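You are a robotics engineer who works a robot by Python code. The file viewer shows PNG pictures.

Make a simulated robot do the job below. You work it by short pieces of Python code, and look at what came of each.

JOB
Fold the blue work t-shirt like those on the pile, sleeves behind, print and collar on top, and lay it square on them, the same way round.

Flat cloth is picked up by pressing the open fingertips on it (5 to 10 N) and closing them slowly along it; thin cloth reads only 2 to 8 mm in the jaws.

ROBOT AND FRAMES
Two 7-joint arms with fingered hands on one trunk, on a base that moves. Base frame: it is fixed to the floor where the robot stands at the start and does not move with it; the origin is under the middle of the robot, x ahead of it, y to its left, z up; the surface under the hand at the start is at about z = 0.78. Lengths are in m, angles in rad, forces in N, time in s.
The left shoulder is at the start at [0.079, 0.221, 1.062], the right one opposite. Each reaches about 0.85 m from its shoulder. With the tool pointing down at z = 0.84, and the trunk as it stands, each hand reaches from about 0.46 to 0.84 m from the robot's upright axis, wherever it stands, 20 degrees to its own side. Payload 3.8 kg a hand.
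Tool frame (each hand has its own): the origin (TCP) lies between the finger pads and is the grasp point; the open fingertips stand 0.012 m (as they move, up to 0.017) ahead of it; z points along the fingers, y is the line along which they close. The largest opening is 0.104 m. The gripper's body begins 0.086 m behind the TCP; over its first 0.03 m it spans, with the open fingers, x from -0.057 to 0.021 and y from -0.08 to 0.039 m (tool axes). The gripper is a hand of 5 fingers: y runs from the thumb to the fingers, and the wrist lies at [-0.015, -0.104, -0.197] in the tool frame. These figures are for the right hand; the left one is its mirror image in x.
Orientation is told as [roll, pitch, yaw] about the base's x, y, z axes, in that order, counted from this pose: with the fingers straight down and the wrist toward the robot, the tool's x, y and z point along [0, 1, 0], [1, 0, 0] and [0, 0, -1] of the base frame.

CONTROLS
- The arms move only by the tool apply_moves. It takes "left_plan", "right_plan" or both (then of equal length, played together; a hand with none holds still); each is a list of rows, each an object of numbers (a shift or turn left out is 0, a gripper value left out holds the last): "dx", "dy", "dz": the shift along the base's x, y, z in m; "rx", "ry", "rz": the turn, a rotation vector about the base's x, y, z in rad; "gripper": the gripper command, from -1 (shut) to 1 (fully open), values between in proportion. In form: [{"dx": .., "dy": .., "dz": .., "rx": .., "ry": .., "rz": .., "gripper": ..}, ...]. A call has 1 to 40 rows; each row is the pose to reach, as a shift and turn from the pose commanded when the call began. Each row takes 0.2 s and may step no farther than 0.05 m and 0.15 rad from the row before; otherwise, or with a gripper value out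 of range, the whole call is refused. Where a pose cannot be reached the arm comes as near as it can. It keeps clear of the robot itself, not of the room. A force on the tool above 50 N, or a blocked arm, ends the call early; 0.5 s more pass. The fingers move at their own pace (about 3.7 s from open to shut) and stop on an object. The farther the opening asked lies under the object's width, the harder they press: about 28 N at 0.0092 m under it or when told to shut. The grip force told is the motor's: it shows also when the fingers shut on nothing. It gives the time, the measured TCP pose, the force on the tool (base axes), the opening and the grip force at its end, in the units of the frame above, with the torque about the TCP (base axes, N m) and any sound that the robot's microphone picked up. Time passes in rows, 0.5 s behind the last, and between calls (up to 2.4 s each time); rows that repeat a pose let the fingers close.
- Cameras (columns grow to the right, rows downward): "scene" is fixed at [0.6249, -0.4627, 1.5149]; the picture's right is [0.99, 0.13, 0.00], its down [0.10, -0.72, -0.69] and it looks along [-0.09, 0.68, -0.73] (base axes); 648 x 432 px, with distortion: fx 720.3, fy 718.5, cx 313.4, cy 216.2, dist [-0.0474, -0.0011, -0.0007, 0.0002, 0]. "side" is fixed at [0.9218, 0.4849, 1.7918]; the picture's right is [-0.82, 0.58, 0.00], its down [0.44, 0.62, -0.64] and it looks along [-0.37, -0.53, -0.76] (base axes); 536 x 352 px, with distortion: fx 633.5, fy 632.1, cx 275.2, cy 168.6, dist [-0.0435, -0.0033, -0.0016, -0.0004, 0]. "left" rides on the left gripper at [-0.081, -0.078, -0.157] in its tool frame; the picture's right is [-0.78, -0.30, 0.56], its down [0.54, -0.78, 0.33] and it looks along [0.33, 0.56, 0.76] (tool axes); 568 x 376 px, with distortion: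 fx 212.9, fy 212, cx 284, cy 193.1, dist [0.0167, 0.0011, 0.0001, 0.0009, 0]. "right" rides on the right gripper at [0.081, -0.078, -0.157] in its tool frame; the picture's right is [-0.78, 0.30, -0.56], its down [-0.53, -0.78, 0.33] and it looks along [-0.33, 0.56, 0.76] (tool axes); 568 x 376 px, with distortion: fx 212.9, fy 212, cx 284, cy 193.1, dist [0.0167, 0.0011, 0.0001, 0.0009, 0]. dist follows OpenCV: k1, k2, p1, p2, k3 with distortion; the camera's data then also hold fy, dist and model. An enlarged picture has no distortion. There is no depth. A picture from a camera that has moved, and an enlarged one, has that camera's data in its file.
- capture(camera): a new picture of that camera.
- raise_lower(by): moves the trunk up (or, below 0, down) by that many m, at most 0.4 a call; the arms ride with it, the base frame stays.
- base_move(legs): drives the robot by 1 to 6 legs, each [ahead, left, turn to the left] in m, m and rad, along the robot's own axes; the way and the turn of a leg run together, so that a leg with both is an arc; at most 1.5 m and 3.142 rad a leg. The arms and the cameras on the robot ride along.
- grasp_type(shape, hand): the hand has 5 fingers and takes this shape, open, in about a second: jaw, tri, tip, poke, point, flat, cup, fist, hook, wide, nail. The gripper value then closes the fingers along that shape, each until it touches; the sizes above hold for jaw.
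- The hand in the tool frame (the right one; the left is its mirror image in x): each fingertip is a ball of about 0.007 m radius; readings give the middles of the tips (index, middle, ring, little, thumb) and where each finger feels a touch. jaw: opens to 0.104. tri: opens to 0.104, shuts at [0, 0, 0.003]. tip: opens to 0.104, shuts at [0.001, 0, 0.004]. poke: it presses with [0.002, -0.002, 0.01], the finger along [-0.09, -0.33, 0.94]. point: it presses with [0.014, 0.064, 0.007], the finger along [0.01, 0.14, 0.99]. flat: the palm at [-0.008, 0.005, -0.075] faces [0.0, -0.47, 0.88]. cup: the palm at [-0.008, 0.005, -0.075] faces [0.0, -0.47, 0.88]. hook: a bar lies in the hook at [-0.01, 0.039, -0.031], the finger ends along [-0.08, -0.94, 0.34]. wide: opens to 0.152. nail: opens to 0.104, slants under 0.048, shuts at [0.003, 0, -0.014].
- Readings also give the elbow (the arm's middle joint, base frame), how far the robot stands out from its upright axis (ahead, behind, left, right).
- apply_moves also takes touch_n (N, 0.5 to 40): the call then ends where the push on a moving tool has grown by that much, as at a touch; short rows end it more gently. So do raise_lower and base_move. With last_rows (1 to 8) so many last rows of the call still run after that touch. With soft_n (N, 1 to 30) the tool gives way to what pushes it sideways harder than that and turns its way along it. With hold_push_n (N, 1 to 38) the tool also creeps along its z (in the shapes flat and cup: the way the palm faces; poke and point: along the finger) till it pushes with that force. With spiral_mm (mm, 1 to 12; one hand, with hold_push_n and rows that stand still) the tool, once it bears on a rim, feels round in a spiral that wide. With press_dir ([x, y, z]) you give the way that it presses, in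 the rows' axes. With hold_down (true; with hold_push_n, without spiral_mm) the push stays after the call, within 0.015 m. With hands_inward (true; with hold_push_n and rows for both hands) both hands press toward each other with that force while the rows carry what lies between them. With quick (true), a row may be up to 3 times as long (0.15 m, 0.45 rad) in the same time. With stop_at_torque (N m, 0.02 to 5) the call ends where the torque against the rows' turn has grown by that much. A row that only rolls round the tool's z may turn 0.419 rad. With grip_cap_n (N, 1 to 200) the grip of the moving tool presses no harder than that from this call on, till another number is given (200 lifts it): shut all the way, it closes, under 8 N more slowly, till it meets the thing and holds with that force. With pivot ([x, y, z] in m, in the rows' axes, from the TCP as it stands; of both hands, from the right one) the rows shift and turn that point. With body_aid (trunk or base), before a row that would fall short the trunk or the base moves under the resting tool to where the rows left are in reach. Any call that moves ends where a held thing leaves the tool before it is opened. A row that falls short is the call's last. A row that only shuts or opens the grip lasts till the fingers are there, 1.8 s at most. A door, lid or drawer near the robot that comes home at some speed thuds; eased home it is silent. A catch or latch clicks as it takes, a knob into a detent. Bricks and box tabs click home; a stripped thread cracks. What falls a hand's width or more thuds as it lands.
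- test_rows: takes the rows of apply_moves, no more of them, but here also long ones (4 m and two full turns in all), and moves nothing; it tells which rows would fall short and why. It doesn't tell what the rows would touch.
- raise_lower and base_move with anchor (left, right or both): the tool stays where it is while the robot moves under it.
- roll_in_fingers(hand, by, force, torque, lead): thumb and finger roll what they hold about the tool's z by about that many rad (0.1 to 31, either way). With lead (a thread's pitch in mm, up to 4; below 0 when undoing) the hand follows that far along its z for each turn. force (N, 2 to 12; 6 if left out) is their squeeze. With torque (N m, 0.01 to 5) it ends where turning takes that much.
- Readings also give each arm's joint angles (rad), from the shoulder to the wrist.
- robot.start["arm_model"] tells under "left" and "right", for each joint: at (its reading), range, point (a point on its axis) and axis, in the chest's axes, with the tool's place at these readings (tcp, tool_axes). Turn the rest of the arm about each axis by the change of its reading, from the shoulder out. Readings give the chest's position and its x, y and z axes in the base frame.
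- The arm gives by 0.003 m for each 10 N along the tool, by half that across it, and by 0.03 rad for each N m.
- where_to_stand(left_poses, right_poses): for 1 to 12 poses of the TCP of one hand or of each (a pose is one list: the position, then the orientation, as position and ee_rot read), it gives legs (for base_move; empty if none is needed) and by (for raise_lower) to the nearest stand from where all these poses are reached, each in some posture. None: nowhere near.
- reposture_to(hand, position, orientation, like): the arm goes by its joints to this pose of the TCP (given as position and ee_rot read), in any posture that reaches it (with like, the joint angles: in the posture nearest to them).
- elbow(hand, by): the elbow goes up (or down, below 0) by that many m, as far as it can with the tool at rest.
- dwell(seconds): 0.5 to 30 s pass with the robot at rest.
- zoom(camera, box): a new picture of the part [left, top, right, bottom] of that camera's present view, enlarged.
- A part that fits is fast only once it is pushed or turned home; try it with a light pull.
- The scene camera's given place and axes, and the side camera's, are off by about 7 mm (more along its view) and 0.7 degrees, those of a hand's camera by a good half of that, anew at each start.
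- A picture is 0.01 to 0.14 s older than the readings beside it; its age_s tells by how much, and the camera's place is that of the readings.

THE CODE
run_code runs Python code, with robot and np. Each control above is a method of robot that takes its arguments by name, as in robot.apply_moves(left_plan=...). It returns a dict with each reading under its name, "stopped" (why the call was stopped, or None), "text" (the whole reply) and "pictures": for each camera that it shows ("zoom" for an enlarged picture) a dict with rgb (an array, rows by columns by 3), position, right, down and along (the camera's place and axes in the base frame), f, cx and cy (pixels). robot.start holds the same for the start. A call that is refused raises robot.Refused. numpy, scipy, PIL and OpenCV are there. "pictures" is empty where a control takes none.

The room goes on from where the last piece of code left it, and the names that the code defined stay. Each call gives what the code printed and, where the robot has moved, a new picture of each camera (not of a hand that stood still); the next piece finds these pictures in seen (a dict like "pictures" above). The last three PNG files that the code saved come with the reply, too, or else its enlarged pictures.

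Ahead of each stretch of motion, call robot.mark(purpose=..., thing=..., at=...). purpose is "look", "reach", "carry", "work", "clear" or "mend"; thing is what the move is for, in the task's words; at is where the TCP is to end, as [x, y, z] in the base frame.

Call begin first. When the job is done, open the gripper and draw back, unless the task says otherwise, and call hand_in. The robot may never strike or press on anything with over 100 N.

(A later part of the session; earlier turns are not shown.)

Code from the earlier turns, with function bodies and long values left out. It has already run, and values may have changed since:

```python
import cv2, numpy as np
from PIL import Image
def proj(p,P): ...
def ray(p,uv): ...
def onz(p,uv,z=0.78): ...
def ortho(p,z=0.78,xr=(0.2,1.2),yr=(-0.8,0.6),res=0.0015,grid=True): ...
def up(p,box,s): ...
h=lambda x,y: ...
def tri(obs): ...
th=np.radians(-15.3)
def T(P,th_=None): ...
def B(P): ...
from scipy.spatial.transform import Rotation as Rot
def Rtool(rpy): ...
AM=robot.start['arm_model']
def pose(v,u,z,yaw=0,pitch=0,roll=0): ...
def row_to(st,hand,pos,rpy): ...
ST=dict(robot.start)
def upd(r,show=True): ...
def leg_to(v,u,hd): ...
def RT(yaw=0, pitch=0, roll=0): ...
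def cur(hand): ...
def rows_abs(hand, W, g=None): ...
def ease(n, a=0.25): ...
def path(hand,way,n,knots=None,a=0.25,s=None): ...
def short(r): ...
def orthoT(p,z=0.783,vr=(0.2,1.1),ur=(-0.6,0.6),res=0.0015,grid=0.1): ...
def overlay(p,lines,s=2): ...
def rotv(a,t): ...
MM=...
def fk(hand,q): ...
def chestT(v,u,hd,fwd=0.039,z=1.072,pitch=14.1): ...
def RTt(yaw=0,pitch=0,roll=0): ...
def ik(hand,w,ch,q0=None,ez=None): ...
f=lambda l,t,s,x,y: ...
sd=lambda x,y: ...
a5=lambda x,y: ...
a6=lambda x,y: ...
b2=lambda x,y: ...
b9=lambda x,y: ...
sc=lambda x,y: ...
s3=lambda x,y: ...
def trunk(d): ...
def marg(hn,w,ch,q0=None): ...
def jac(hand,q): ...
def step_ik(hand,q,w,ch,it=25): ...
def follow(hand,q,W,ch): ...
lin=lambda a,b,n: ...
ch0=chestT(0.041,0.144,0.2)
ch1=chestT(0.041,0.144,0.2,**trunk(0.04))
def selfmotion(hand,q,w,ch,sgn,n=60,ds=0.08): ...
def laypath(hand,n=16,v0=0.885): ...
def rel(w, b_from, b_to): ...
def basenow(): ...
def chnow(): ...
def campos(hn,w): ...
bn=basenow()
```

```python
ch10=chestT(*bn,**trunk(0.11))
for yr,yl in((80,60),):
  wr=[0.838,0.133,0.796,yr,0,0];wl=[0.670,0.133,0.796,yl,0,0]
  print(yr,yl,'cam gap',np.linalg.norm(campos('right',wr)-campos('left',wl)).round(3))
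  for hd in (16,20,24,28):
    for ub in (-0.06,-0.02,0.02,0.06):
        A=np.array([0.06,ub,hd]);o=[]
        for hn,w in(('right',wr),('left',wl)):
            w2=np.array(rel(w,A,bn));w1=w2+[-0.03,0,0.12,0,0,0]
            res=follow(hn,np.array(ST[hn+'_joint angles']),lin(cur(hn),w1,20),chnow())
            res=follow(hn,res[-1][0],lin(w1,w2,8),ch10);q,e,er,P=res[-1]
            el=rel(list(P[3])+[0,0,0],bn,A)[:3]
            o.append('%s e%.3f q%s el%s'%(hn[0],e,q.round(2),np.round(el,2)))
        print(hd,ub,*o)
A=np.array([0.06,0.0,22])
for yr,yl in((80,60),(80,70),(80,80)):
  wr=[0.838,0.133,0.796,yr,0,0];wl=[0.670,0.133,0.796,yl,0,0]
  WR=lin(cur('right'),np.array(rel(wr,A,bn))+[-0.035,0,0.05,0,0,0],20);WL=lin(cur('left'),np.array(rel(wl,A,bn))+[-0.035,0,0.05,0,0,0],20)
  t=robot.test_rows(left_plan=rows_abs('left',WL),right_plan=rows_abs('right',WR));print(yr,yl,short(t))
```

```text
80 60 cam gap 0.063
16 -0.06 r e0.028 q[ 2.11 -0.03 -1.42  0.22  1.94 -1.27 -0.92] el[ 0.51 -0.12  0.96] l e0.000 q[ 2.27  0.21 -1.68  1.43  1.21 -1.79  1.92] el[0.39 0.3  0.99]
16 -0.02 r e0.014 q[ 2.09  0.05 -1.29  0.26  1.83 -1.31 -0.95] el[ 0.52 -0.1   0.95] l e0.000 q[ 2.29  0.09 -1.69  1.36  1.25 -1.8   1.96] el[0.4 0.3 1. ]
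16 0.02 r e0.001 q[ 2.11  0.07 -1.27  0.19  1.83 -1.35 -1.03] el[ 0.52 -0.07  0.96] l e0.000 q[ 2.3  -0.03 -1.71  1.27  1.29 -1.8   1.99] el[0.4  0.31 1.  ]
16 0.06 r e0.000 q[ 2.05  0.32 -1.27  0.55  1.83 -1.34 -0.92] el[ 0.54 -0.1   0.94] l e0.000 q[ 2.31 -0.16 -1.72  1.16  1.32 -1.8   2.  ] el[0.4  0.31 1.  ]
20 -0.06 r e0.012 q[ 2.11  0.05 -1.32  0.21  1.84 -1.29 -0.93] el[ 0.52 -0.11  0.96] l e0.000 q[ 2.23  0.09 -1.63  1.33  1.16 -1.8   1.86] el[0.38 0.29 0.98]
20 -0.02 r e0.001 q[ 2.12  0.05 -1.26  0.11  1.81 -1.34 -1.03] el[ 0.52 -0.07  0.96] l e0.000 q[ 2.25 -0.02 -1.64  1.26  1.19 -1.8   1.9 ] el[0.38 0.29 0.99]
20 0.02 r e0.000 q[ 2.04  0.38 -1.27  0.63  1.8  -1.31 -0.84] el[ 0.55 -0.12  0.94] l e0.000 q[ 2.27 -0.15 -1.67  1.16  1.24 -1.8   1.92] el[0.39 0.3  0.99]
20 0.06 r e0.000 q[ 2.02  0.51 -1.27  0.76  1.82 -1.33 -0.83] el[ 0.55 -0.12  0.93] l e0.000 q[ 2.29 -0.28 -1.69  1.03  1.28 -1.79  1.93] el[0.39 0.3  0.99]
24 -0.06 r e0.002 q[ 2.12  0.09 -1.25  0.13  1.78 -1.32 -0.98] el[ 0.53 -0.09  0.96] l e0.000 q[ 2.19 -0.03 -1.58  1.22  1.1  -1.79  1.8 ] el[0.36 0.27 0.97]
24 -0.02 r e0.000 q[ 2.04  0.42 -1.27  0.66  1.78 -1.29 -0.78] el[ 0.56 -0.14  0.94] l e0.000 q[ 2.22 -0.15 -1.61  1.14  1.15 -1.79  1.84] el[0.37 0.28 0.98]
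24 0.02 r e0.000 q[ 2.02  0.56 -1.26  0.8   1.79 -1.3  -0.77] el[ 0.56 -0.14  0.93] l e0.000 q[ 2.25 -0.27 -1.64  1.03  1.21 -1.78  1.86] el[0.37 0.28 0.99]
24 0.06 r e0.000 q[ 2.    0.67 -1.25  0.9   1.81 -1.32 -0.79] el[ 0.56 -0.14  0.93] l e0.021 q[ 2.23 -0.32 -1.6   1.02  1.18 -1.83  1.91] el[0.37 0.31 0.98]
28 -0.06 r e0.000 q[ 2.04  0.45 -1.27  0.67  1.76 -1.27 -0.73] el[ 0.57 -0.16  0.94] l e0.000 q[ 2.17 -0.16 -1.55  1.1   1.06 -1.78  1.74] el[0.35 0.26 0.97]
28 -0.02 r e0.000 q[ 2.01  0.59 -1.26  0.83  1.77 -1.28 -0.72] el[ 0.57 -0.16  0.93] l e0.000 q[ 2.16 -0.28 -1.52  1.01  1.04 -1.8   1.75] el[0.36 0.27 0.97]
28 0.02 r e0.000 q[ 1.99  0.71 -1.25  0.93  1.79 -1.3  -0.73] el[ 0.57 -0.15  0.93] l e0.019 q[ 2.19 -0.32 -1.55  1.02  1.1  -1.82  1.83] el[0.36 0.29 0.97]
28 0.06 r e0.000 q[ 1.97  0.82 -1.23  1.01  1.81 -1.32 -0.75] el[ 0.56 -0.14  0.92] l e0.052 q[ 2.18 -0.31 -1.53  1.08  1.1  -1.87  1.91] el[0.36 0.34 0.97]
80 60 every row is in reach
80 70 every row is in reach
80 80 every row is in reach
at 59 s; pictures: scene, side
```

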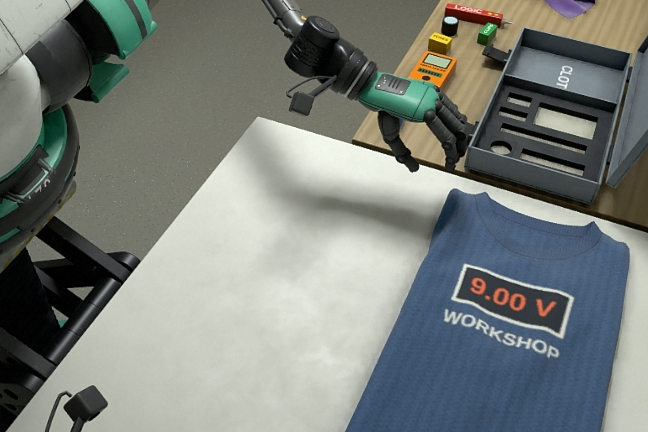

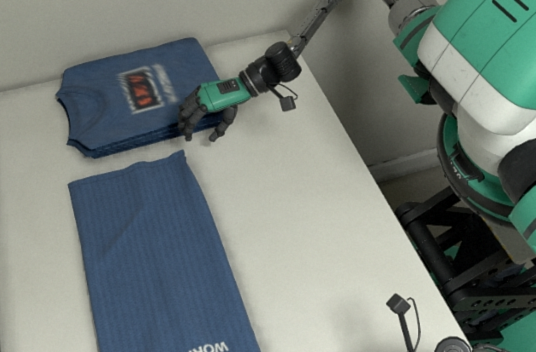

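```python
def campos(hn,w):
    return np.array(w[:3])+RTt(*w[3:6])@np.array([0.086 if hn=='right' else -0.086,-0.086,-0.168])
TIP=np.array([[-0.0066,0.043,0.0046],[0.011,0.043,0.0047],[0.027,0.043,0.0],[0.0413,0.044,-0.012],[0,-0.043,0.0036]])
for p in (0,2,3): print(p,((RTt(82,p,14)@TIP.T).T).round(4)[:,2],campos('left',[0,0,0,82,p,14]))
for d in (0.11,0.14):
  chd=chestT(*bn,**trunk(d))
  for yr,yl in((86,82),):
    wr=[0.830,0.133,0.798,yr,0,0];wl=[0.666,0.133,0.798,yl,2,14]
    print(d,yr,yl,'cam gap',(campos('right',wr)-campos('left',wl)).round(3))
    for hd in (20,24,28):
      for ub in (-0.04,0.0,0.04):
        A=np.array([0.06,ub,hd]);o=[]
        for hn,w in(('right',wr),('left',wl)):
            w2=np.array(rel(w,A,bn));w1=w2+[-0.03,0,0.12,0,0,0]
            res=follow(hn,np.array(ST[hn+'_joint angles']),lin(cur(hn),w1,20),chnow())
            res=follow(hn,res[-1][0],lin(w1,w2,8),chd);q,e,er,P=res[-1]
            el=rel(list(P[3])+[0,0,0],bn,A)[:3]
            o.append('%s e%.3f q%s el%s'%(hn[0],e,q.round(2),np.round(el,2)))
        print(hd,ub,*o)
```

```text
0 [-0.0061 -0.0019  0.0065  0.0216 -0.0035] [ 0.1109 -0.1024  0.1422]
2 [-0.0076 -0.0034  0.005   0.0201 -0.002 ] [ 0.1116 -0.0975  0.1451]
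3 [-0.0083 -0.0041  0.0043  0.0193 -0.0012] [ 0.112  -0.0949  0.1465]
0.11 86 82 cam gap [-0.039  0.018  0.023]
20 -0.04 r e0.009 q[ 2.1   0.11 -1.28  0.27  1.85 -1.36 -1.02] el[ 0.53 -0.11  0.96] l e0.003 q[ 2.32 -0.35 -1.95  0.61  1.6  -1.96  1.8 ] el[0.39 0.18 0.99]
20 0.0 r e0.000 q[ 2.07  0.26 -1.29  0.46  1.85 -1.37 -0.98] el[ 0.54 -0.11  0.95] l e0.026 q[ 2.36 -0.33 -1.95  0.74  1.68 -1.95  1.91] el[0.39 0.22 1.  ]
20 0.04 r e0.000 q[ 2.04  0.43 -1.27  0.66  1.85 -1.38 -0.94] el[ 0.55 -0.12  0.94] l e0.047 q[ 2.38 -0.35 -1.95  0.81  1.73 -1.96  1.99] el[0.38 0.26 1.01]
24 -0.04 r e0.000 q[ 2.07  0.3  -1.27  0.49  1.82 -1.34 -0.92] el[ 0.55 -0.13  0.95] l e0.039 q[ 2.33 -0.27 -1.87  0.83  1.57 -1.95  1.89] el[0.37 0.22 1.  ]
24 0.0 r e0.000 q[ 2.03  0.47 -1.27  0.7   1.83 -1.35 -0.88] el[ 0.56 -0.14  0.94] l e0.049 q[ 2.37 -0.34 -1.92  0.81  1.67 -1.94  1.93] el[0.37 0.24 1.01]
24 0.04 r e0.000 q[ 2.01  0.6  -1.25  0.82  1.84 -1.36 -0.88] el[ 0.56 -0.13  0.93] l e0.076 q[ 2.38 -0.32 -1.87  0.92  1.68 -1.96  2.03] el[0.37 0.29 1.01]
28 -0.04 r e0.000 q[ 2.03  0.51 -1.26  0.72  1.81 -1.33 -0.83] el[ 0.57 -0.15  0.94] l e0.052 q[ 2.32 -0.34 -1.83  0.79  1.53 -1.95  1.86] el[0.35 0.22 1.  ]
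28 0.0 r e0.000 q[ 2.01  0.64 -1.25  0.85  1.82 -1.34 -0.83] el[ 0.57 -0.15  0.93] l e0.079 q[ 2.37 -0.32 -1.85  0.92  1.62 -1.94  1.96] el[0.35 0.27 1.01]
28 0.04 r e0.000 q[ 1.99  0.75 -1.24  0.95  1.84 -1.36 -0.84] el[ 0.57 -0.14  0.93] l e0.103 q[ 2.37 -0.32 -1.82  0.99  1.64 -1.96  2.04] el[0.35 0.31 1.01]
0.14 86 82 cam gap [-0.039  0.018  0.023]
20 -0.04 r e0.000 q[ 2.23  0.05 -1.25  0.15  1.83 -1.43 -1.04] el[ 0.53 -0.09  0.94] l e0.009 q[ 2.52 -0.29 -2.02  0.75  1.78 -1.96  1.84] el[0.39 0.2  0.99]
20 0.0 r e0.000 q[ 2.17  0.34 -1.28  0.61  1.85 -1.4  -0.88] el[ 0.56 -0.13  0.92] l e0.031 q[ 2.55 -0.3  -2.    0.84  1.83 -1.95  1.93] el[0.39 0.24 1.  ]
20 0.04 r e0.000 q[ 2.14  0.48 -1.25  0.76  1.84 -1.42 -0.86] el[ 0.56 -0.13  0.91] l e0.047 q[ 2.57 -0.35 -2.01  0.85  1.88 -1.96  1.99] el[0.39 0.26 1.  ]
24 -0.04 r e0.000 q[ 2.16  0.38 -1.26  0.63  1.81 -1.38 -0.83] el[ 0.57 -0.14  0.92] l e0.032 q[ 2.51 -0.31 -1.95  0.81  1.73 -1.95  1.86] el[0.37 0.22 0.99]
24 0.0 r e0.000 q[ 2.13  0.52 -1.24  0.79  1.82 -1.4  -0.81] el[ 0.57 -0.15  0.91] l e0.049 q[ 2.55 -0.34 -1.97  0.85  1.81 -1.94  1.93] el[0.37 0.24 1.  ]
24 0.04 r e0.000 q[ 2.12  0.64 -1.23  0.9   1.83 -1.42 -0.82] el[ 0.57 -0.14  0.91] l e0.076 q[ 2.56 -0.32 -1.92  0.95  1.81 -1.96  2.02] el[0.37 0.29 1.  ]
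28 -0.04 r e0.000 q[ 2.13  0.55 -1.24  0.81  1.8  -1.38 -0.76] el[ 0.58 -0.16  0.91] l e0.051 q[ 2.5  -0.34 -1.89  0.82  1.68 -1.95  1.86] el[0.36 0.23 0.99]
28 0.0 r e0.000 q[ 2.11  0.68 -1.23  0.93  1.81 -1.39 -0.76] el[ 0.58 -0.16  0.91] l e0.078 q[ 2.55 -0.32 -1.89  0.95  1.75 -1.94  1.96] el[0.35 0.27 1.  ]
28 0.04 r e0.000 q[ 2.09  0.78 -1.21  1.01  1.83 -1.42 -0.78] el[ 0.57 -0.15  0.9 ] l e0.102 q[ 2.55 -0.32 -1.85  1.02  1.77 -1.96  2.04] el[0.35 0.31 1.  ]
at 59 s; pictures: none, as the robot has not moved
```

```python
for p in (0,2,3): print(p,((RTt(82,p,-14)@TIP.T).T).round(4)[:,2],campos('left',[0,0,0,82,p,-14]))
for d in (0.11,0.14):
  chd=chestT(*bn,**trunk(d))
  for yr,yl in((86,82),):
    wr=[0.830,0.133,0.798,yr,0,0];wl=[0.666,0.133,0.798,yl,2,-14]
    print(d,yr,yl,'cam gap',(campos('right',wr)-campos('left',wl)).round(3))
    for hd in (18,22,26):
      for ub in (-0.04,0.0,0.04):
        A=np.array([0.06,ub,hd]);o=[]
        for hn,w in(('right',wr),('left',wl)):
            w2=np.array(rel(w,A,bn));w1=w2+[-0.03,0,0.12,0,0,0]
            res=follow(hn,np.array(ST[hn+'_joint angles']),lin(cur(hn),w1,20),chnow())
            res=follow(hn,res[-1][0],lin(w1,w2,8),chd);q,e,er,P=res[-1]
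            el=rel(list(P[3])+[0,0,0],bn,A)[:3]
            o.append('%s e%.3f q%s el%s'%(hn[0],e,q.round(2),np.round(el,2)))
        print(hd,ub,*o)
```

```text
0 [-0.0029 -0.0072 -0.0065  0.0017 -0.0035] [ 0.0304 -0.0911  0.1838]
2 [-0.0044 -0.0087 -0.008   0.0001 -0.002 ] [ 0.0313 -0.0847  0.1867]
3 [-0.0051 -0.0095 -0.0088 -0.0007 -0.0012] [ 0.0318 -0.0815  0.1881]
0.11 86 82 cam gap [ 0.041  0.005 -0.019]
18 -0.04 r e0.016 q[ 2.11  0.01 -1.31  0.17  1.88 -1.36 -1.06] el[ 0.52 -0.1   0.96] l e0.000 q[ 2.32  0.1  -1.73  1.42  1.29 -1.8   2.44] el[0.38 0.3  1.01]
18 0.0 r e0.002 q[ 2.11  0.08 -1.28  0.19  1.86 -1.4  -1.1 ] el[ 0.53 -0.08  0.96] l e0.000 q[ 2.34 -0.02 -1.75  1.34  1.35 -1.8   2.47] el[0.39 0.3  1.01]
18 0.04 r e0.000 q[ 2.06  0.32 -1.27  0.54  1.86 -1.39 -0.99] el[ 0.54 -0.11  0.94] l e0.000 q[ 2.35 -0.14 -1.76  1.23  1.38 -1.8   2.49] el[0.39 0.31 1.01]
22 -0.04 r e0.000 q[ 2.11  0.11 -1.27  0.19  1.84 -1.38 -1.06] el[ 0.53 -0.09  0.96] l e0.000 q[ 2.28 -0.01 -1.69  1.32  1.25 -1.8   2.38] el[0.37 0.29 1.  ]
22 0.0 r e0.000 q[ 2.05  0.38 -1.27  0.6   1.83 -1.36 -0.92] el[ 0.55 -0.13  0.94] l e0.000 q[ 2.31 -0.13 -1.71  1.23  1.3  -1.8   2.41] el[0.38 0.29 1.  ]
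22 0.04 r e0.000 q[ 2.03  0.52 -1.26  0.75  1.85 -1.37 -0.91] el[ 0.55 -0.13  0.94] l e0.000 q[ 2.32 -0.26 -1.72  1.12  1.35 -1.8   2.42] el[0.38 0.3  1.  ]
26 -0.04 r e0.000 q[ 2.05  0.41 -1.27  0.62  1.81 -1.33 -0.87] el[ 0.56 -0.14  0.94] l e0.000 q[ 2.25 -0.13 -1.65  1.21  1.2  -1.8   2.32] el[0.36 0.28 0.99]
26 0.0 r e0.000 q[ 2.02  0.56 -1.26  0.78  1.83 -1.34 -0.85] el[ 0.56 -0.15  0.93] l e0.000 q[ 2.28 -0.25 -1.67  1.11  1.25 -1.79  2.35] el[0.36 0.28 0.99]
26 0.04 r e0.000 q[ 2.    0.68 -1.25  0.89  1.84 -1.36 -0.86] el[ 0.56 -0.14  0.93] l e0.015 q[ 2.14 -0.31 -1.49  1.08  1.03 -1.93  2.34] el[0.37 0.31 0.96]
0.14 86 82 cam gap [ 0.041  0.005 -0.019]
18 -0.04 r e0.008 q[ 2.22  0.06 -1.29  0.26  1.86 -1.4  -0.98] el[ 0.53 -0.11  0.94] l e0.000 q[ 2.5   0.11 -1.75  1.44  1.41 -1.8   2.44] el[0.38 0.3  1.  ]
18 0.0 r e0.005 q[ 2.24  0.04 -1.26  0.1   1.85 -1.46 -1.1 ] el[ 0.53 -0.06  0.94] l e0.000 q[ 2.52 -0.01 -1.78  1.36  1.47 -1.8   2.47] el[0.39 0.3  1.01]
18 0.04 r e0.000 q[ 2.16  0.39 -1.26  0.66  1.85 -1.42 -0.9 ] el[ 0.55 -0.12  0.92] l e0.000 q[ 2.53 -0.14 -1.78  1.25  1.51 -1.8   2.49] el[0.39 0.31 1.01]
22 -0.04 r e0.007 q[ 2.24  0.08 -1.25  0.13  1.82 -1.44 -1.05] el[ 0.54 -0.08  0.94] l e0.000 q[ 2.46 -0.01 -1.71  1.34  1.38 -1.8   2.39] el[0.37 0.29 0.99]
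22 0.0 r e0.000 q[ 2.15  0.43 -1.25  0.71  1.82 -1.4  -0.84] el[ 0.56 -0.14  0.92] l e0.000 q[ 2.49 -0.13 -1.73  1.25  1.43 -1.8   2.42] el[0.38 0.3  1.  ]
22 0.04 r e0.000 q[ 2.13  0.56 -1.24  0.83  1.84 -1.42 -0.84] el[ 0.56 -0.14  0.91] l e0.000 q[ 2.51 -0.26 -1.75  1.14  1.48 -1.8   2.43] el[0.38 0.3  1.  ]
26 -0.04 r e0.000 q[ 2.15  0.47 -1.25  0.73  1.8  -1.38 -0.79] el[ 0.57 -0.15  0.92] l e0.000 q[ 2.43 -0.12 -1.67  1.23  1.33 -1.8   2.33] el[0.36 0.28 0.98]
26 0.0 r e0.000 q[ 2.12  0.6  -1.24  0.86  1.81 -1.39 -0.78] el[ 0.58 -0.15  0.91] l e0.000 q[ 2.46 -0.24 -1.69  1.14  1.39 -1.8   2.35] el[0.36 0.28 0.99]
26 0.04 r e0.000 q[ 2.1   0.71 -1.22  0.96  1.83 -1.42 -0.8 ] el[ 0.57 -0.15  0.9 ] l e0.013 q[ 2.43 -0.32 -1.64  1.08  1.35 -1.85  2.38] el[0.37 0.3  0.98]
at 59 s; pictures: none, as the robot has not moved
```

```python
A=np.array([0.06,0.02,22.])
wrP=np.array([0.830,0.133,0.798,87,0,0]);wlP=np.array([0.666,0.133,0.798,79,-1.5,-15])
print('gap',campos('right',wrP)-campos('left',wlP))
w1r=np.array(rel(wrP+[-0.03,-0.02,0.14,0,0,0],A,bn));w1l=np.array(rel(wlP+[-0.045,-0.02,0.14,0,0,0],A,bn))
print(w1r,w1l)
n=20
mr=(cur('right')+w1r)/2+[0,0,0.025,0,0,0];ml=(cur('left')+w1l)/2+[0,0,0.025,0,0,0]
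WR=path('right',[mr,w1r],n,knots=[0,0.5,1]);WL=path('left',[ml,w1l],n,knots=[0,0.5,1])
print('min cam gap',min(np.linalg.norm(campos('right',a)-campos('left',b)) for a,b in zip(WR,WL)))
for hn,W in(('right',WR),('left',WL)):
    o=follow(hn,np.array(ST[hn+'_joint angles']),W,chnow());print(hn,max(x[1] for x in o),o[-1][0].round(2),np.min([x[3][3] for x in o],0),np.max([x[3][3] for x in o],0))
g=np.interp(np.arange(n),[0,8],[-0.15,0.27])
L=rows_abs('left',WL,g);Rr=rows_abs('right',WR,g)
t=robot.test_rows(left_plan=L,right_plan=Rr);print(short(t))
if 'every row' in t['text']:
    robot.mark(purpose='reach',thing='blue work t-shirt',at=list(B(wrP[:3])))
    r=upd(robot.apply_moves(left_plan=L,right_plan=Rr))
    if r['stopped'] is None:
        r=upd(robot.base_move(legs=[leg_to(*A)]))
```

```text
gap [ 0.0521  0.0153 -0.0142]
[ 0.7627 -0.0441  0.938  65.2312  0.      0.    ] [  0.5964   0.0223   0.938   57.2312  -1.5    -15.    ]
min cam gap 0.0693610248519325
right 6.238990845056366e-05 [ 1.99  0.41 -1.26  0.58  1.86 -1.47 -0.94] [ 0.1486 -0.3679  1.0108] [ 0.4142 -0.1645  1.0533]
left 0.00014935140212701554 [ 2.18 -0.19 -1.56  1.23  1.2  -1.95  2.36] [0.1577 0.2853 0.9517] [0.4192 0.6603 1.0997]
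every row is in reach
t 63.9 stopped None
left T [0.5973 0.0228 0.9381] rpy [-14.6  -1.4  57.1] F [0.0, 0.1, -0.2] w 0.0652 g 0.1 elbow [0.4001 0.2846 1.1118]
right T [ 0.7624 -0.0441  0.9381] rpy [ 0.3  0.  65.2] F [-0.1, -0.1, 0.1] w 0.0664 g 0.0 elbow [ 0.4133 -0.1657  1.0569]
base [0.041 0.144] 0.2 out [0.79, 0.37, 0.35, 0.37] chest [0.1    0.1461 1.0244]
t 65.6 stopped None
left T [0.6219 0.113  0.9387] rpy [-14.7  -1.3  78.6] F [0.0, 0.0, -0.1] w 0.0652 g 0.1 elbow [0.3425 0.2834 1.112 ]
right T [0.8003 0.1129 0.9386] rpy [ 0.2  0.  86.8] F [0.1, 0.4, -0.1] w 0.0664 g 0.0 elbow [ 0.5218 -0.13    1.057 ]
base [0.0564 0.0179] 21.7 out [0.79, 0.37, 0.3, 0.37] chest [0.1144 0.0449 1.0246]
at 66 s; pictures: scene, right, left, side
```

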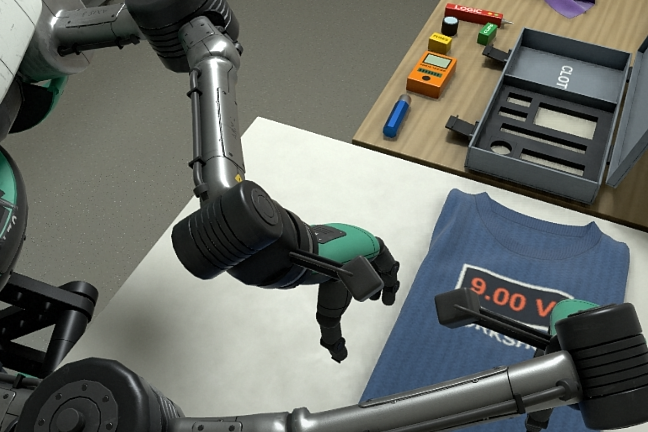

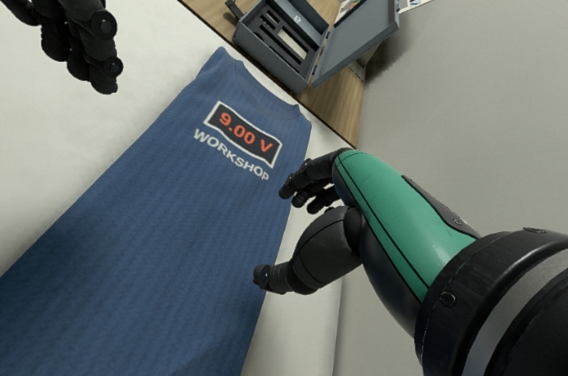

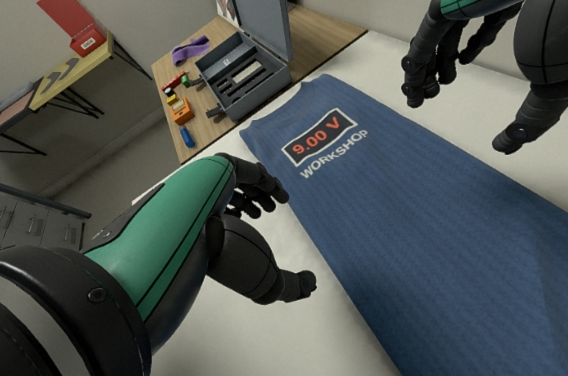

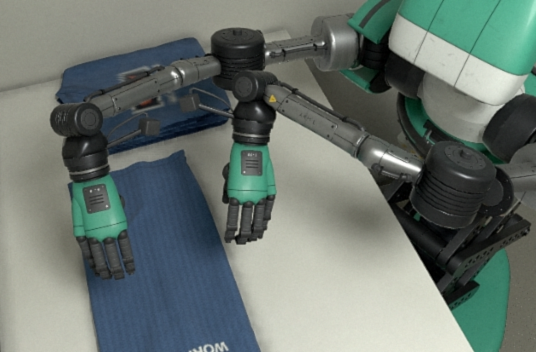

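```python
S15=dict(seen)
r=upd(robot.raise_lower(by=-0.07))
print(r['chest axes'],r['trunk travel left (down, up)'],r['left_joint angles'],r['right_joint angles'])
S16={k:robot.capture(camera=k)['pictures'][k] for k in('left','right')}
Image.fromarray(np.vstack([orthoT(S16['left'],z=0.793,vr=(0.55,0.95),ur=(-0.1,0.56),res=0.001,grid=0.05),orthoT(S16['right'],z=0.793,vr=(0.55,0.95),ur=(-0.1,0.56),res=0.001,grid=0.05)])).save('a.png')
```

```text
t 67.0 stopped None
left T [0.6211 0.1116 0.8714] rpy [-14.8  -1.4  78.6] F [-0.1, -0.1, -0.3] w 0.0652 g 0.0 elbow [0.3745 0.3027 1.022 ]
right T [0.8003 0.1118 0.8715] rpy [ 0.2 -0.1 86.6] F [0.1, 0.1, 0.2] w 0.0664 g 0.1 elbow [ 0.5569 -0.1256  0.9042]
base [0.0566 0.0176] 21.7 out [0.79, 0.37, 0.3, 0.39] chest [0.1487 0.0577 0.9387]
[[0.8939, 0.1019, -0.4365], [-0.1133, 0.9936, -0.0001], [0.4337, 0.0495, 0.8997]] [-0.039, 0.417] [2.381, -0.168, -1.518, 1.332, 1.288, -2.021, 2.426] [1.868, 0.405, -0.55, 0.918, 1.279, -1.73, -0.756]
at 67 s; pictures: scene, right, left, side, a.png
```

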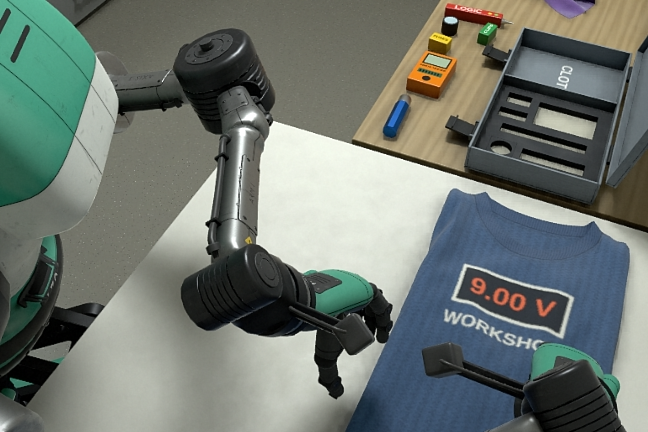

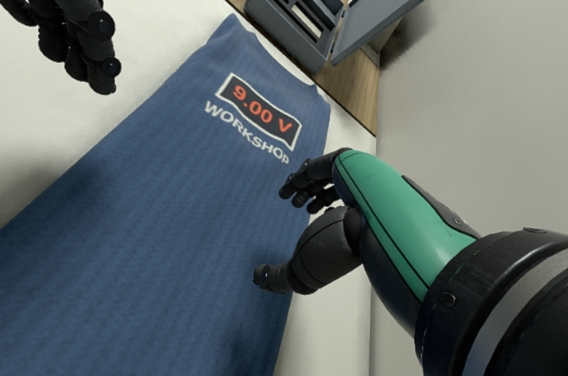

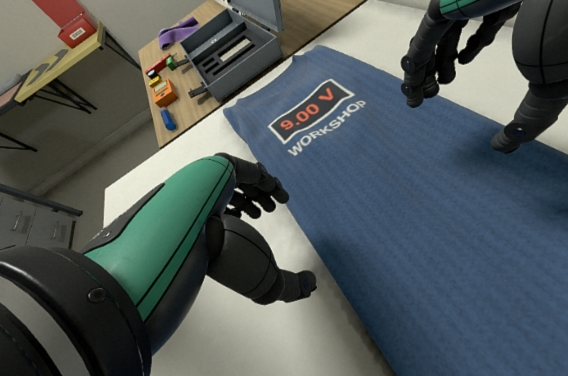

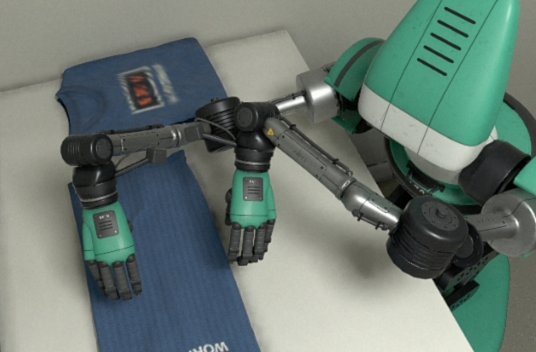

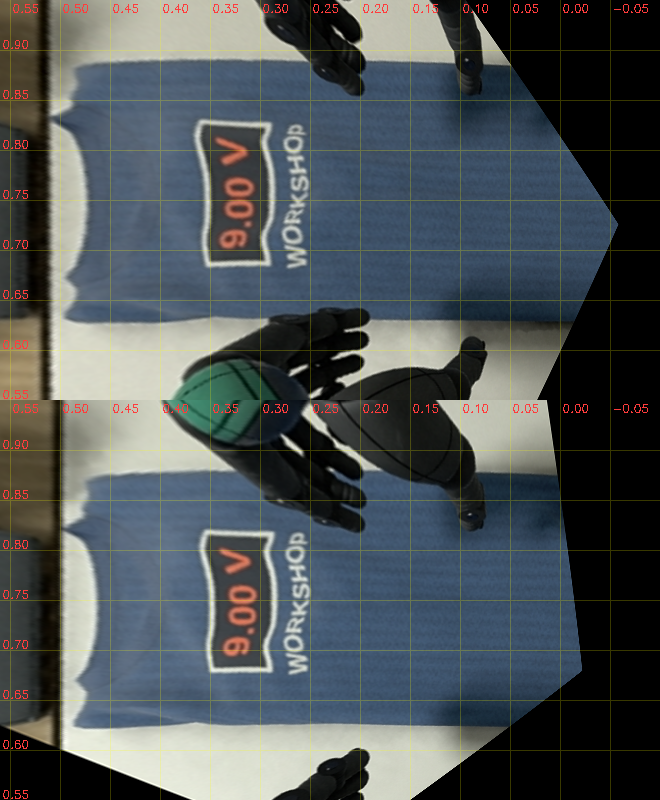

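```python
wrP=np.array([0.828,0.133,0.814,87,0,0]);wlP=np.array([0.666,0.133,0.814,79,-1.5,-15])
n=7
WR=path('right',[wrP+[-0.003,-0.002,0.02,0,0,0],wrP],n);WL=path('left',[wlP+[-0.005,-0.002,0.02,0,0,0],wlP],n)
ok=True
for hn,W in(('right',WR),('left',WL)):
    W2=np.vstack([W,W[-1]+[0,0,-0.02,0,0,0]])
    o=follow(hn,np.array(ST[hn+'_joint angles']),W2,chnow());E=np.array([x[3][3] for x in o]);print(hn,max(x[1] for x in o),o[-1][0].round(2),E[:,2].round(3),E[-1])
    ok&=E[:,2].min()>0.868
L=rows_abs('left',WL);Rr=rows_abs('right',WR)
t=robot.test_rows(left_plan=L,right_plan=Rr);print(short(t))
if ok and 'every row' in t['text']:
    r=upd(robot.apply_moves(left_plan=L,right_plan=Rr))
```

```text
right 0.0001520994102791887 [ 1.82  0.33 -0.59  0.74  1.24 -1.58 -0.91] [0.906 0.91  0.912 0.912 0.909 0.904 0.901 0.888] [ 0.5541 -0.1045  0.8882]
left 4.216242398603218e-05 [ 2.31 -0.19 -1.72  1.24  1.27 -1.82  2.42] [1.035 1.03  1.025 1.02  1.015 1.009 1.006 0.997] [0.3824 0.3003 0.9973]
every row is in reach
t 69.5 stopped None
left T [0.6665 0.1335 0.8117] rpy [-14.9  -1.7  79. ] F [0.1, 0.0, -0.2] w 0.0652 g 0.1 elbow [0.3822 0.3004 0.9982]
right T [0.8279 0.1325 0.8107] rpy [-0.1  0.3 87.2] F [0.1, 0.0, 0.1] w 0.0664 g 0.0 elbow [ 0.5555 -0.1011  0.9001]
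base [0.0565 0.0175] 21.7 out [0.82, 0.37, 0.3, 0.37] chest [0.1493 0.0577 0.9388]
at 70 s; pictures: scene, right, left, side
```

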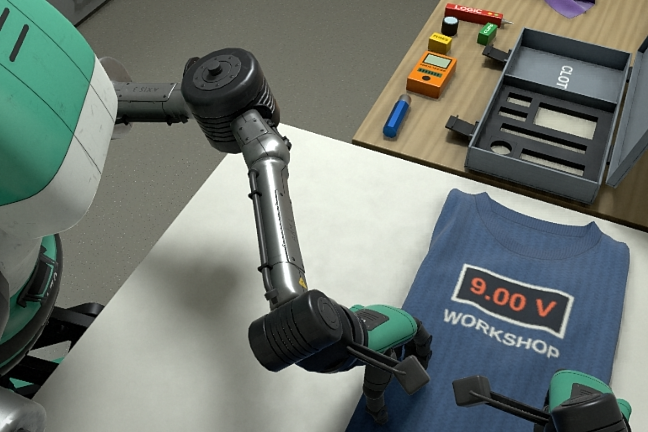

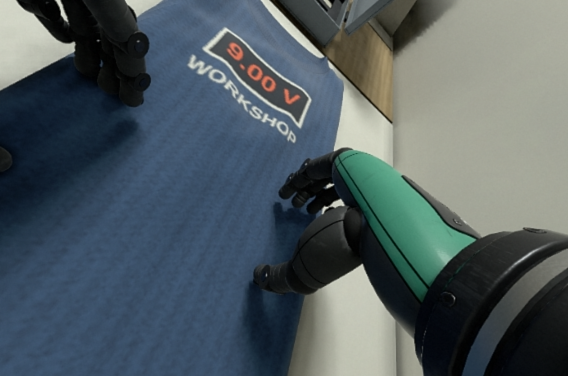

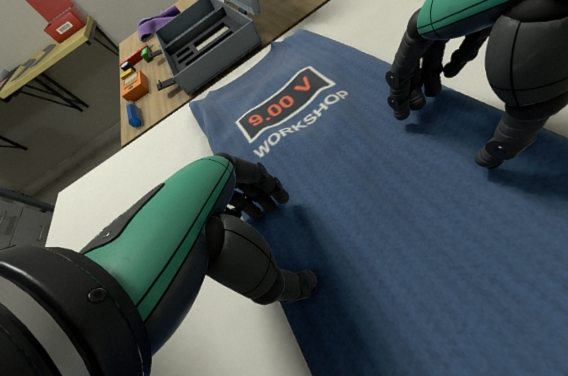

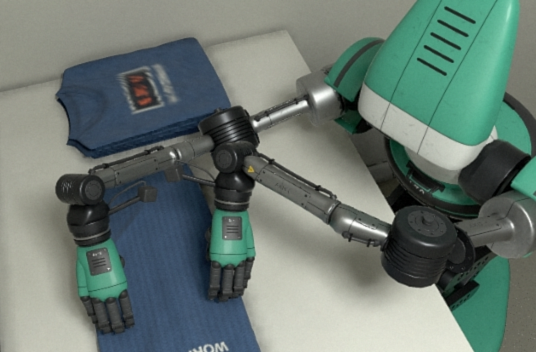

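```python
S17=dict(seen)
robot.mark(purpose='work',thing='blue work t-shirt',at=list(B([0.828,0.133,0.797])))
g=[0.27]*9+list(np.linspace(0.27,-1,19)[1:])+[-1]*2
L=[dict(gripper=float(x)) for x in g]
r=upd(robot.apply_moves(left_plan=L,right_plan=L,hold_push_n=8,press_dir=[0,0,-1]))
print(r['left_fingertips'],r['right_fingertips'])
```

```text
t 79.0 stopped None
left T [0.6655 0.1346 0.7959] rpy [-15.   -1.8  79.1] F [0.6, 1.5, 7.6] w 0.006 g 27.9 elbow [0.3838 0.3019 0.9889]
right T [0.8262 0.1338 0.7934] rpy [-0.2 -0.2 87.3] F [-1.3, 0.0, 9.0] w 0.0085 g 27.6 elbow [ 0.5541 -0.1045  0.8859]
base [0.0565 0.0175] 21.7 out [0.82, 0.37, 0.3, 0.37] chest [0.1472 0.0572 0.9392]
[[-0.0121, 0.0112, 0.0042], [0.0098, 0.0109, 0.0031], [0.0269, 0.0129, -0.0006], [0.0437, 0.0077, -0.0121], [-0.005, -0.0046, 0.0008]] [[0.001, 0.012, 0.0029], [-0.0112, 0.0112, 0.0036], [-0.0279, 0.0091, 0.0012], [-0.0423, 0.0092, -0.0113], [-0.0011, -0.0055, 0.0012]]
at 79 s; pictures: scene, right, left, side
```

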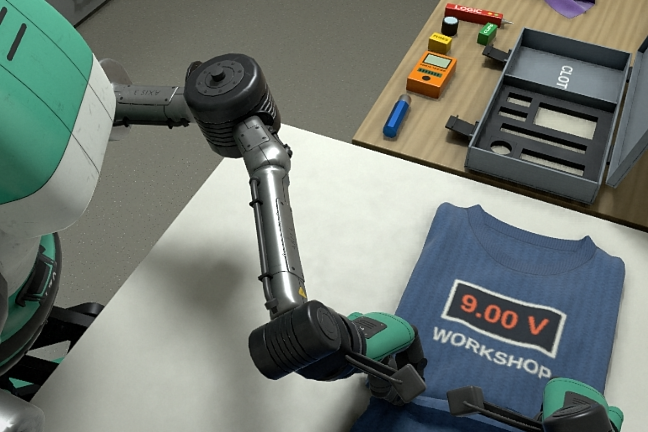

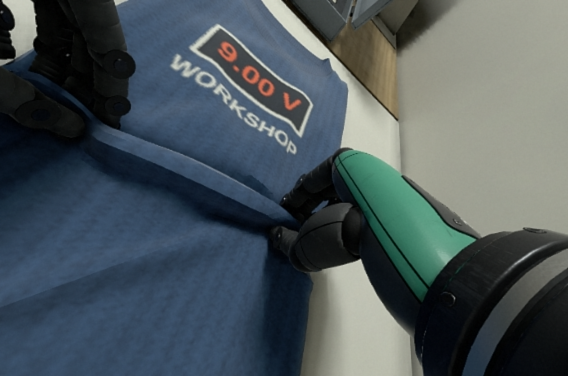

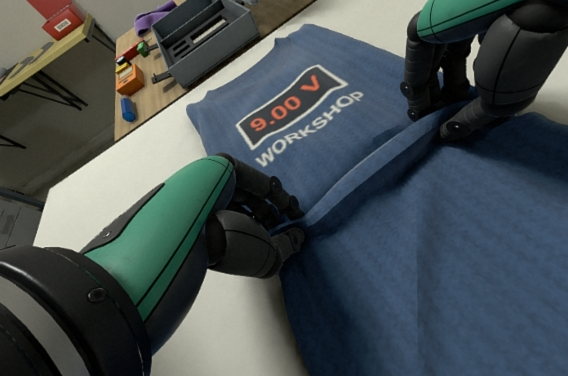

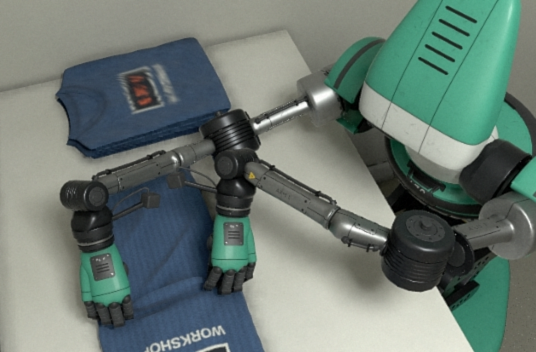

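```python
S18=dict(seen)
a=robot.zoom(camera='right',box=[0,20,180,170])
b=robot.zoom(camera='left',box=[390,40,568,190])
c=robot.zoom(camera='left',box=[230,170,380,320])
```

```text
at 80 s; pictures: 090_zoom.png, 091_zoom.png, 092_zoom.png
```

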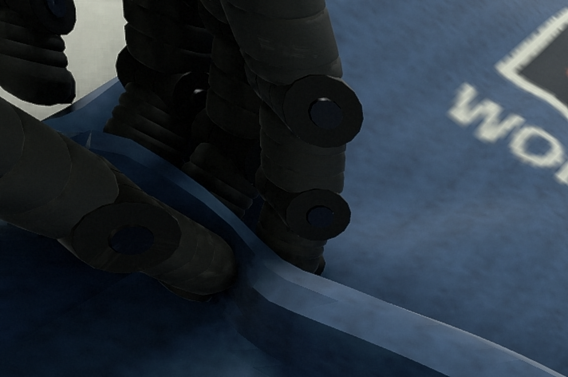

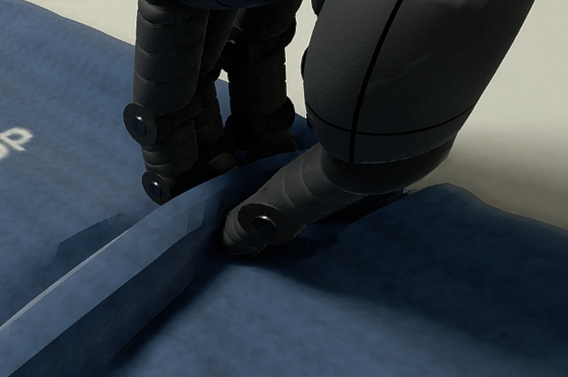

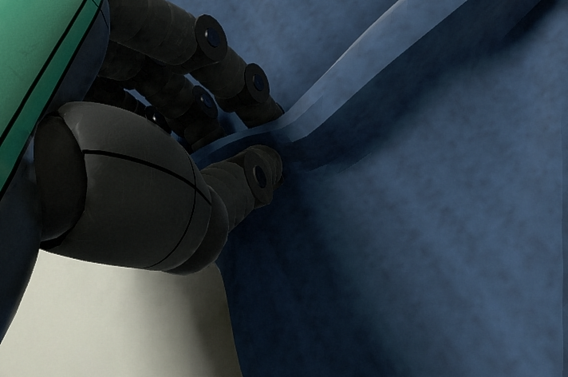

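```python
# package frame: centre of the hand line, heading psi (direction the print faces), hands left/right of centre
OFF={'right':-0.073,'left':0.089}
def hand_pose(hn,c,psi,pitch,dy=None,roll=None):
    dy={'right':-10,'left':-22}[hn] if dy is None else dy
    roll={'right':-18,'left':-26}[hn] if roll is None else roll
    a=np.radians(psi);o=OFF[hn]
    return np.array([c[0]-np.sin(a)*o,c[1]+np.cos(a)*o,c[2],psi+dy,pitch,roll])
for p in(-45,-28):print('gap',p,campos('right',hand_pose('right',[0,0,0],0,p))-campos('left',hand_pose('left',[0,0,0],0,p)))
HP=np.array([[-0.042,0.01,-0.012,0.008],[-0.042,0.035,-0.012,0.008],[-0.047,0.04,-0.04,0.010],[-0.047,0.03,-0.086,0.011],[-0.047,-0.06,-0.116,0.011],[-0.015,-0.104,-0.197,0.055]])
def hand_minu(w):
    return min((RTt(*w[3:6])@h[:3]+w[:3])[1]-h[3] for h in HP)
def trunk2(d): return dict(fwd=0.039+0.535*d,z=1.072-1.21*d,pitch=14.1+107*d)
c0=np.array([0.885,-0.368,1.15]);c1=np.array([0.72,-0.375,1.0]);c2=np.array([0.545,-0.383,0.845])
print('hand min u',[round(hand_minu(hand_pose('right',c,2.5,p)),3) for c,p in((c0,-48),(c1,-40),(c2,-28))])
def seg(hn,ca,cb,pa,pb,n=8): return [hand_pose(hn,ca+(cb-ca)*s,2.5,pa+(pb-pa)*s) for s in np.linspace(0,1,n+1)]
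qr=np.array([1.0,0.5,-0.7,1.0,0.3,-0.8,0.5]);ql=np.array([1.6,0.3,-1.2,1.0,0.6,-1.0,1.0])
for d in(0.0,0.04):
  for Bs in [(0.06,-0.06,-12),(0.06,-0.08,-8),(0.06,-0.10,-12),(0.06,-0.13,-10)]:
    ch=chestT(*Bs,**trunk2(d))
    W=seg('right',c0,c1,-48,-40);q,e,er,P=ik('right',W[0],ch,qr)
    WLl=seg('left',c0,c1,-48,-40);q2,e2,er2,P2=ik('left',WLl[0],ch,ql)
    print(d,Bs,'r err %.3f q4 %.2f | l err %.3f q4 %.2f q2 %.2f'%(e,q[3],e2,q2[3],q2[1]))
    if e>0.002 or e2>0.002: continue
    for qq,el in (selfmotion('right',q,W[0],ch,1,n=8)[::-1]+selfmotion('right',q,W[0],ch,-1,n=20))[::4]:
        o=follow('right',qq,W,ch);E=np.array([x[3][3] for x in o]);print('     q',qq.round(2),'el0',el.round(3),'end',E[-1].round(3),'err %.3f'%max(x[1] for x in o))
```

```text
gap -45 [ 0.052  -0.0728 -0.0392]
gap -28 [ 0.0408 -0.0645 -0.049 ]
hand min u [np.float64(-0.486), np.float64(-0.493), np.float64(-0.502)]
0.0 (0.06, -0.06, -12) r err 0.000 q4 0.53 | l err 0.000 q4 0.44 q2 -0.06
     q [ 1.96  0.18 -1.27  0.53  0.35 -0.61  0.74] el0 [ 0.366 -0.377  1.114] end [ 0.246 -0.539  1.034] err 0.000
     q [ 1.9   0.16 -1.02  0.53  0.19 -0.63  0.63] el0 [ 0.369 -0.373  1.102] end [ 0.25  -0.528  0.991] err 0.000
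     q [ 1.83  0.1  -0.71  0.53 -0.01 -0.63  0.5 ] el0 [ 0.373 -0.363  1.09 ] end [ 0.259 -0.493  0.93 ] err 0.000
     q [ 1.79  0.04 -0.46  0.53 -0.17 -0.63  0.4 ] el0 [ 0.376 -0.352  1.083] end [ 0.27  -0.443  0.886] err 0.000
     q [ 1.77 -0.02 -0.22  0.53 -0.33 -0.61  0.3 ] el0 [ 0.379 -0.34   1.078] end [ 0.283 -0.38   0.86 ] err 0.000
     q [ 1.76 -0.09  0.03  0.53 -0.49 -0.59  0.19] el0 [ 0.381 -0.327  1.077] end [ 0.296 -0.311  0.855] err 0.000
     q [ 1.78 -0.16  0.27  0.53 -0.66 -0.55  0.1 ] el0 [ 0.382 -0.314  1.079] end [ 0.308 -0.245  0.872] err 0.000
0.0 (0.06, -0.08, -8) r err 0.000 q4 0.77 | l err 0.002 q4 0.19 q2 -0.21
0.0 (0.06, -0.1, -12) r err 0.000 q4 0.59 | l err 0.000 q4 0.70 q2 0.13
     q [ 1.96  0.15 -1.27  0.59  0.29 -0.69  0.81] el0 [ 0.369 -0.408  1.112] end [ 0.264 -0.567  1.033] err 0.000
     q [ 1.89  0.12 -1.03  0.59  0.13 -0.71  0.71] el0 [ 0.373 -0.403  1.098] end [ 0.267 -0.554  0.987] err 0.000
     q [ 1.81  0.06 -0.72  0.59 -0.07 -0.71  0.58] el0 [ 0.377 -0.391  1.084] end [ 0.273 -0.516  0.925] err 0.000
     q [ 1.77 -0.   -0.48  0.59 -0.23 -0.7   0.47] el0 [ 0.379 -0.379  1.075] end [ 0.28  -0.464  0.882] err 0.000
     q [ 1.74 -0.08 -0.24  0.59 -0.4  -0.68  0.37] el0 [ 0.382 -0.364  1.069] end [ 0.287 -0.399  0.856] err 0.000
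     q [ 1.73 -0.15 -0.    0.59 -0.56 -0.64  0.26] el0 [ 0.383 -0.349  1.068] end [ 0.294 -0.329  0.852] err 0.000
     q [ 1.74 -0.23  0.24  0.59 -0.73 -0.6   0.17] el0 [ 0.383 -0.333  1.07 ] end [ 0.299 -0.278  0.864] err 0.000
0.0 (0.06, -0.13, -10) r err 0.000 q4 0.71 | l err 0.000 q4 0.73 q2 0.15
     q [ 1.94  0.2  -1.26  0.71  0.24 -0.79  0.85] el0 [ 0.377 -0.441  1.106] end [ 0.281 -0.588  1.029] err 0.000
     q [ 1.85  0.16 -1.02  0.71  0.08 -0.81  0.74] el0 [ 0.381 -0.434  1.089] end [ 0.284 -0.574  0.982] err 0.000
     q [ 1.77  0.09 -0.72  0.71 -0.11 -0.8   0.6 ] el0 [ 0.386 -0.419  1.07 ] end [ 0.288 -0.534  0.92 ] err 0.000
     q [ 1.71  0.01 -0.48  0.71 -0.27 -0.79  0.49] el0 [ 0.388 -0.402  1.059] end [ 0.291 -0.482  0.877] err 0.000
     q [ 1.68 -0.07 -0.25  0.71 -0.43 -0.76  0.38] el0 [ 0.39  -0.383  1.052] end [ 0.294 -0.416  0.851] err 0.000
     q [ 1.67 -0.17 -0.01  0.71 -0.59 -0.72  0.27] el0 [ 0.391 -0.363  1.049] end [ 0.297 -0.344  0.847] err 0.000
     q [ 1.68 -0.26  0.22  0.71 -0.75 -0.67  0.17] el0 [ 0.391 -0.343  1.052] end [ 0.298 -0.297  0.857] err 0.000
0.04 (0.06, -0.06, -12) r err 0.000 q4 0.63 | l err 0.000 q4 0.58 q2 0.01
     q [ 2.1   0.23 -1.22  0.63  0.41 -0.71  0.64] el0 [ 0.378 -0.394  1.081] end [ 0.26  -0.549  0.999] err 0.000
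     q [ 2.03  0.19 -0.98  0.63  0.25 -0.74  0.54] el0 [ 0.383 -0.388  1.067] end [ 0.269 -0.537  0.955] err 0.000
     q [ 1.95  0.13 -0.67  0.63  0.06 -0.75  0.41] el0 [ 0.39  -0.375  1.052] end [ 0.286 -0.499  0.893] err 0.000
     q [ 1.91  0.06 -0.43  0.63 -0.11 -0.75  0.31] el0 [ 0.394 -0.361  1.043] end [ 0.303 -0.447  0.85 ] err 0.000
     q [ 1.88 -0.02 -0.19  0.63 -0.27 -0.74  0.2 ] el0 [ 0.398 -0.345  1.038] end [ 0.32  -0.381  0.824] err 0.000
     q [ 1.88 -0.1   0.05  0.63 -0.43 -0.71  0.09] el0 [ 0.401 -0.329  1.037] end [ 0.334 -0.31   0.822] err 0.000
     q [ 1.89 -0.19  0.29  0.63 -0.6  -0.67 -0.  ] el0 [ 0.402 -0.312  1.039] end [ 0.342 -0.25   0.838] err 0.000
0.04 (0.06, -0.08, -8) r err 0.000 q4 0.83 | l err 0.000 q4 0.41 q2 -0.12
     q [ 2.05  0.37 -1.18  0.83  0.34 -0.83  0.69] el0 [ 0.389 -0.431  1.068] end [ 0.273 -0.566  0.994] err 0.000
     q [ 1.96  0.32 -0.94  0.83  0.2  -0.86  0.57] el0 [ 0.396 -0.421  1.049] end [ 0.282 -0.554  0.952] err 0.000
     q [ 1.87  0.23 -0.64  0.83  0.02 -0.87  0.42] el0 [ 0.405 -0.402  1.028] end [ 0.299 -0.515  0.888] err 0.000
     q [ 1.81  0.14 -0.41  0.83 -0.13 -0.87  0.3 ] el0 [ 0.411 -0.383  1.016] end [ 0.316 -0.461  0.843] err 0.000
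     q [ 1.78  0.04 -0.18  0.83 -0.28 -0.85  0.18] el0 [ 0.416 -0.36   1.009] end [ 0.331 -0.393  0.817] err 0.000
     q [ 1.78 -0.07  0.05  0.83 -0.43 -0.81  0.05] el0 [ 0.419 -0.335  1.007] end [ 0.343 -0.321  0.813] err 0.000
     q [ 1.79 -0.17  0.28  0.83 -0.58 -0.77 -0.06] el0 [ 0.42  -0.311  1.012] end [ 0.35  -0.251  0.832] err 0.000
0.04 (0.06, -0.1, -12) r err 0.000 q4 0.67 | l err 0.000 q4 0.78 q2 0.16
     q [ 2.1   0.19 -1.23  0.67  0.36 -0.79  0.72] el0 [ 0.382 -0.422  1.08 ] end [ 0.279 -0.576  0.999] err 0.000
     q [ 2.02  0.15 -0.99  0.67  0.2  -0.81  0.61] el0 [ 0.388 -0.415  1.064] end [ 0.288 -0.562  0.952] err 0.000
     q [ 1.94  0.08 -0.69  0.67 -0.01 -0.82  0.48] el0 [ 0.394 -0.401  1.048] end [ 0.302 -0.522  0.889] err 0.000
     q [ 1.89  0.   -0.45  0.67 -0.17 -0.81  0.37] el0 [ 0.398 -0.386  1.038] end [ 0.315 -0.468  0.847] err 0.000
     q [ 1.86 -0.08 -0.22  0.67 -0.34 -0.79  0.27] el0 [ 0.401 -0.369  1.032] end [ 0.325 -0.4    0.822] err 0.000
     q [ 1.85 -0.17  0.02  0.67 -0.5  -0.76  0.17] el0 [ 0.403 -0.35   1.03 ] end [ 0.332 -0.328  0.819] err 0.000
     q [ 1.87 -0.25  0.26  0.67 -0.67 -0.71  0.07] el0 [ 0.403 -0.332  1.032] end [ 0.334 -0.285  0.829] err 0.000
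0.04 (0.06, -0.13, -10) r err 0.000 q4 0.78 | l err 0.000 q4 0.81 q2 0.18
     q [ 2.08  0.23 -1.22  0.78  0.31 -0.88  0.76] el0 [ 0.391 -0.452  1.075] end [ 0.298 -0.596  0.996] err 0.000
     q [ 1.99  0.18 -0.98  0.78  0.15 -0.89  0.65] el0 [ 0.397 -0.443  1.057] end [ 0.307 -0.581  0.949] err 0.000
     q [ 1.9   0.1  -0.69  0.78 -0.05 -0.9   0.51] el0 [ 0.404 -0.426  1.037] end [ 0.318 -0.539  0.885] err 0.000
     q [ 1.85  0.02 -0.46  0.78 -0.21 -0.89  0.4 ] el0 [ 0.408 -0.408  1.025] end [ 0.327 -0.484  0.843] err 0.000
     q [ 1.81 -0.08 -0.23  0.78 -0.37 -0.86  0.29] el0 [ 0.411 -0.387  1.017] end [ 0.333 -0.416  0.818] err 0.000
     q [ 1.8  -0.18  0.    0.78 -0.53 -0.82  0.18] el0 [ 0.412 -0.364  1.015] end [ 0.335 -0.343  0.815] err 0.000
     q [ 1.81 -0.28  0.23  0.78 -0.7  -0.77  0.08] el0 [ 0.411 -0.342  1.018] end [ 0.335 -0.303  0.823] err 0.000
at 80 s; pictures: none, as the robot has not moved
```

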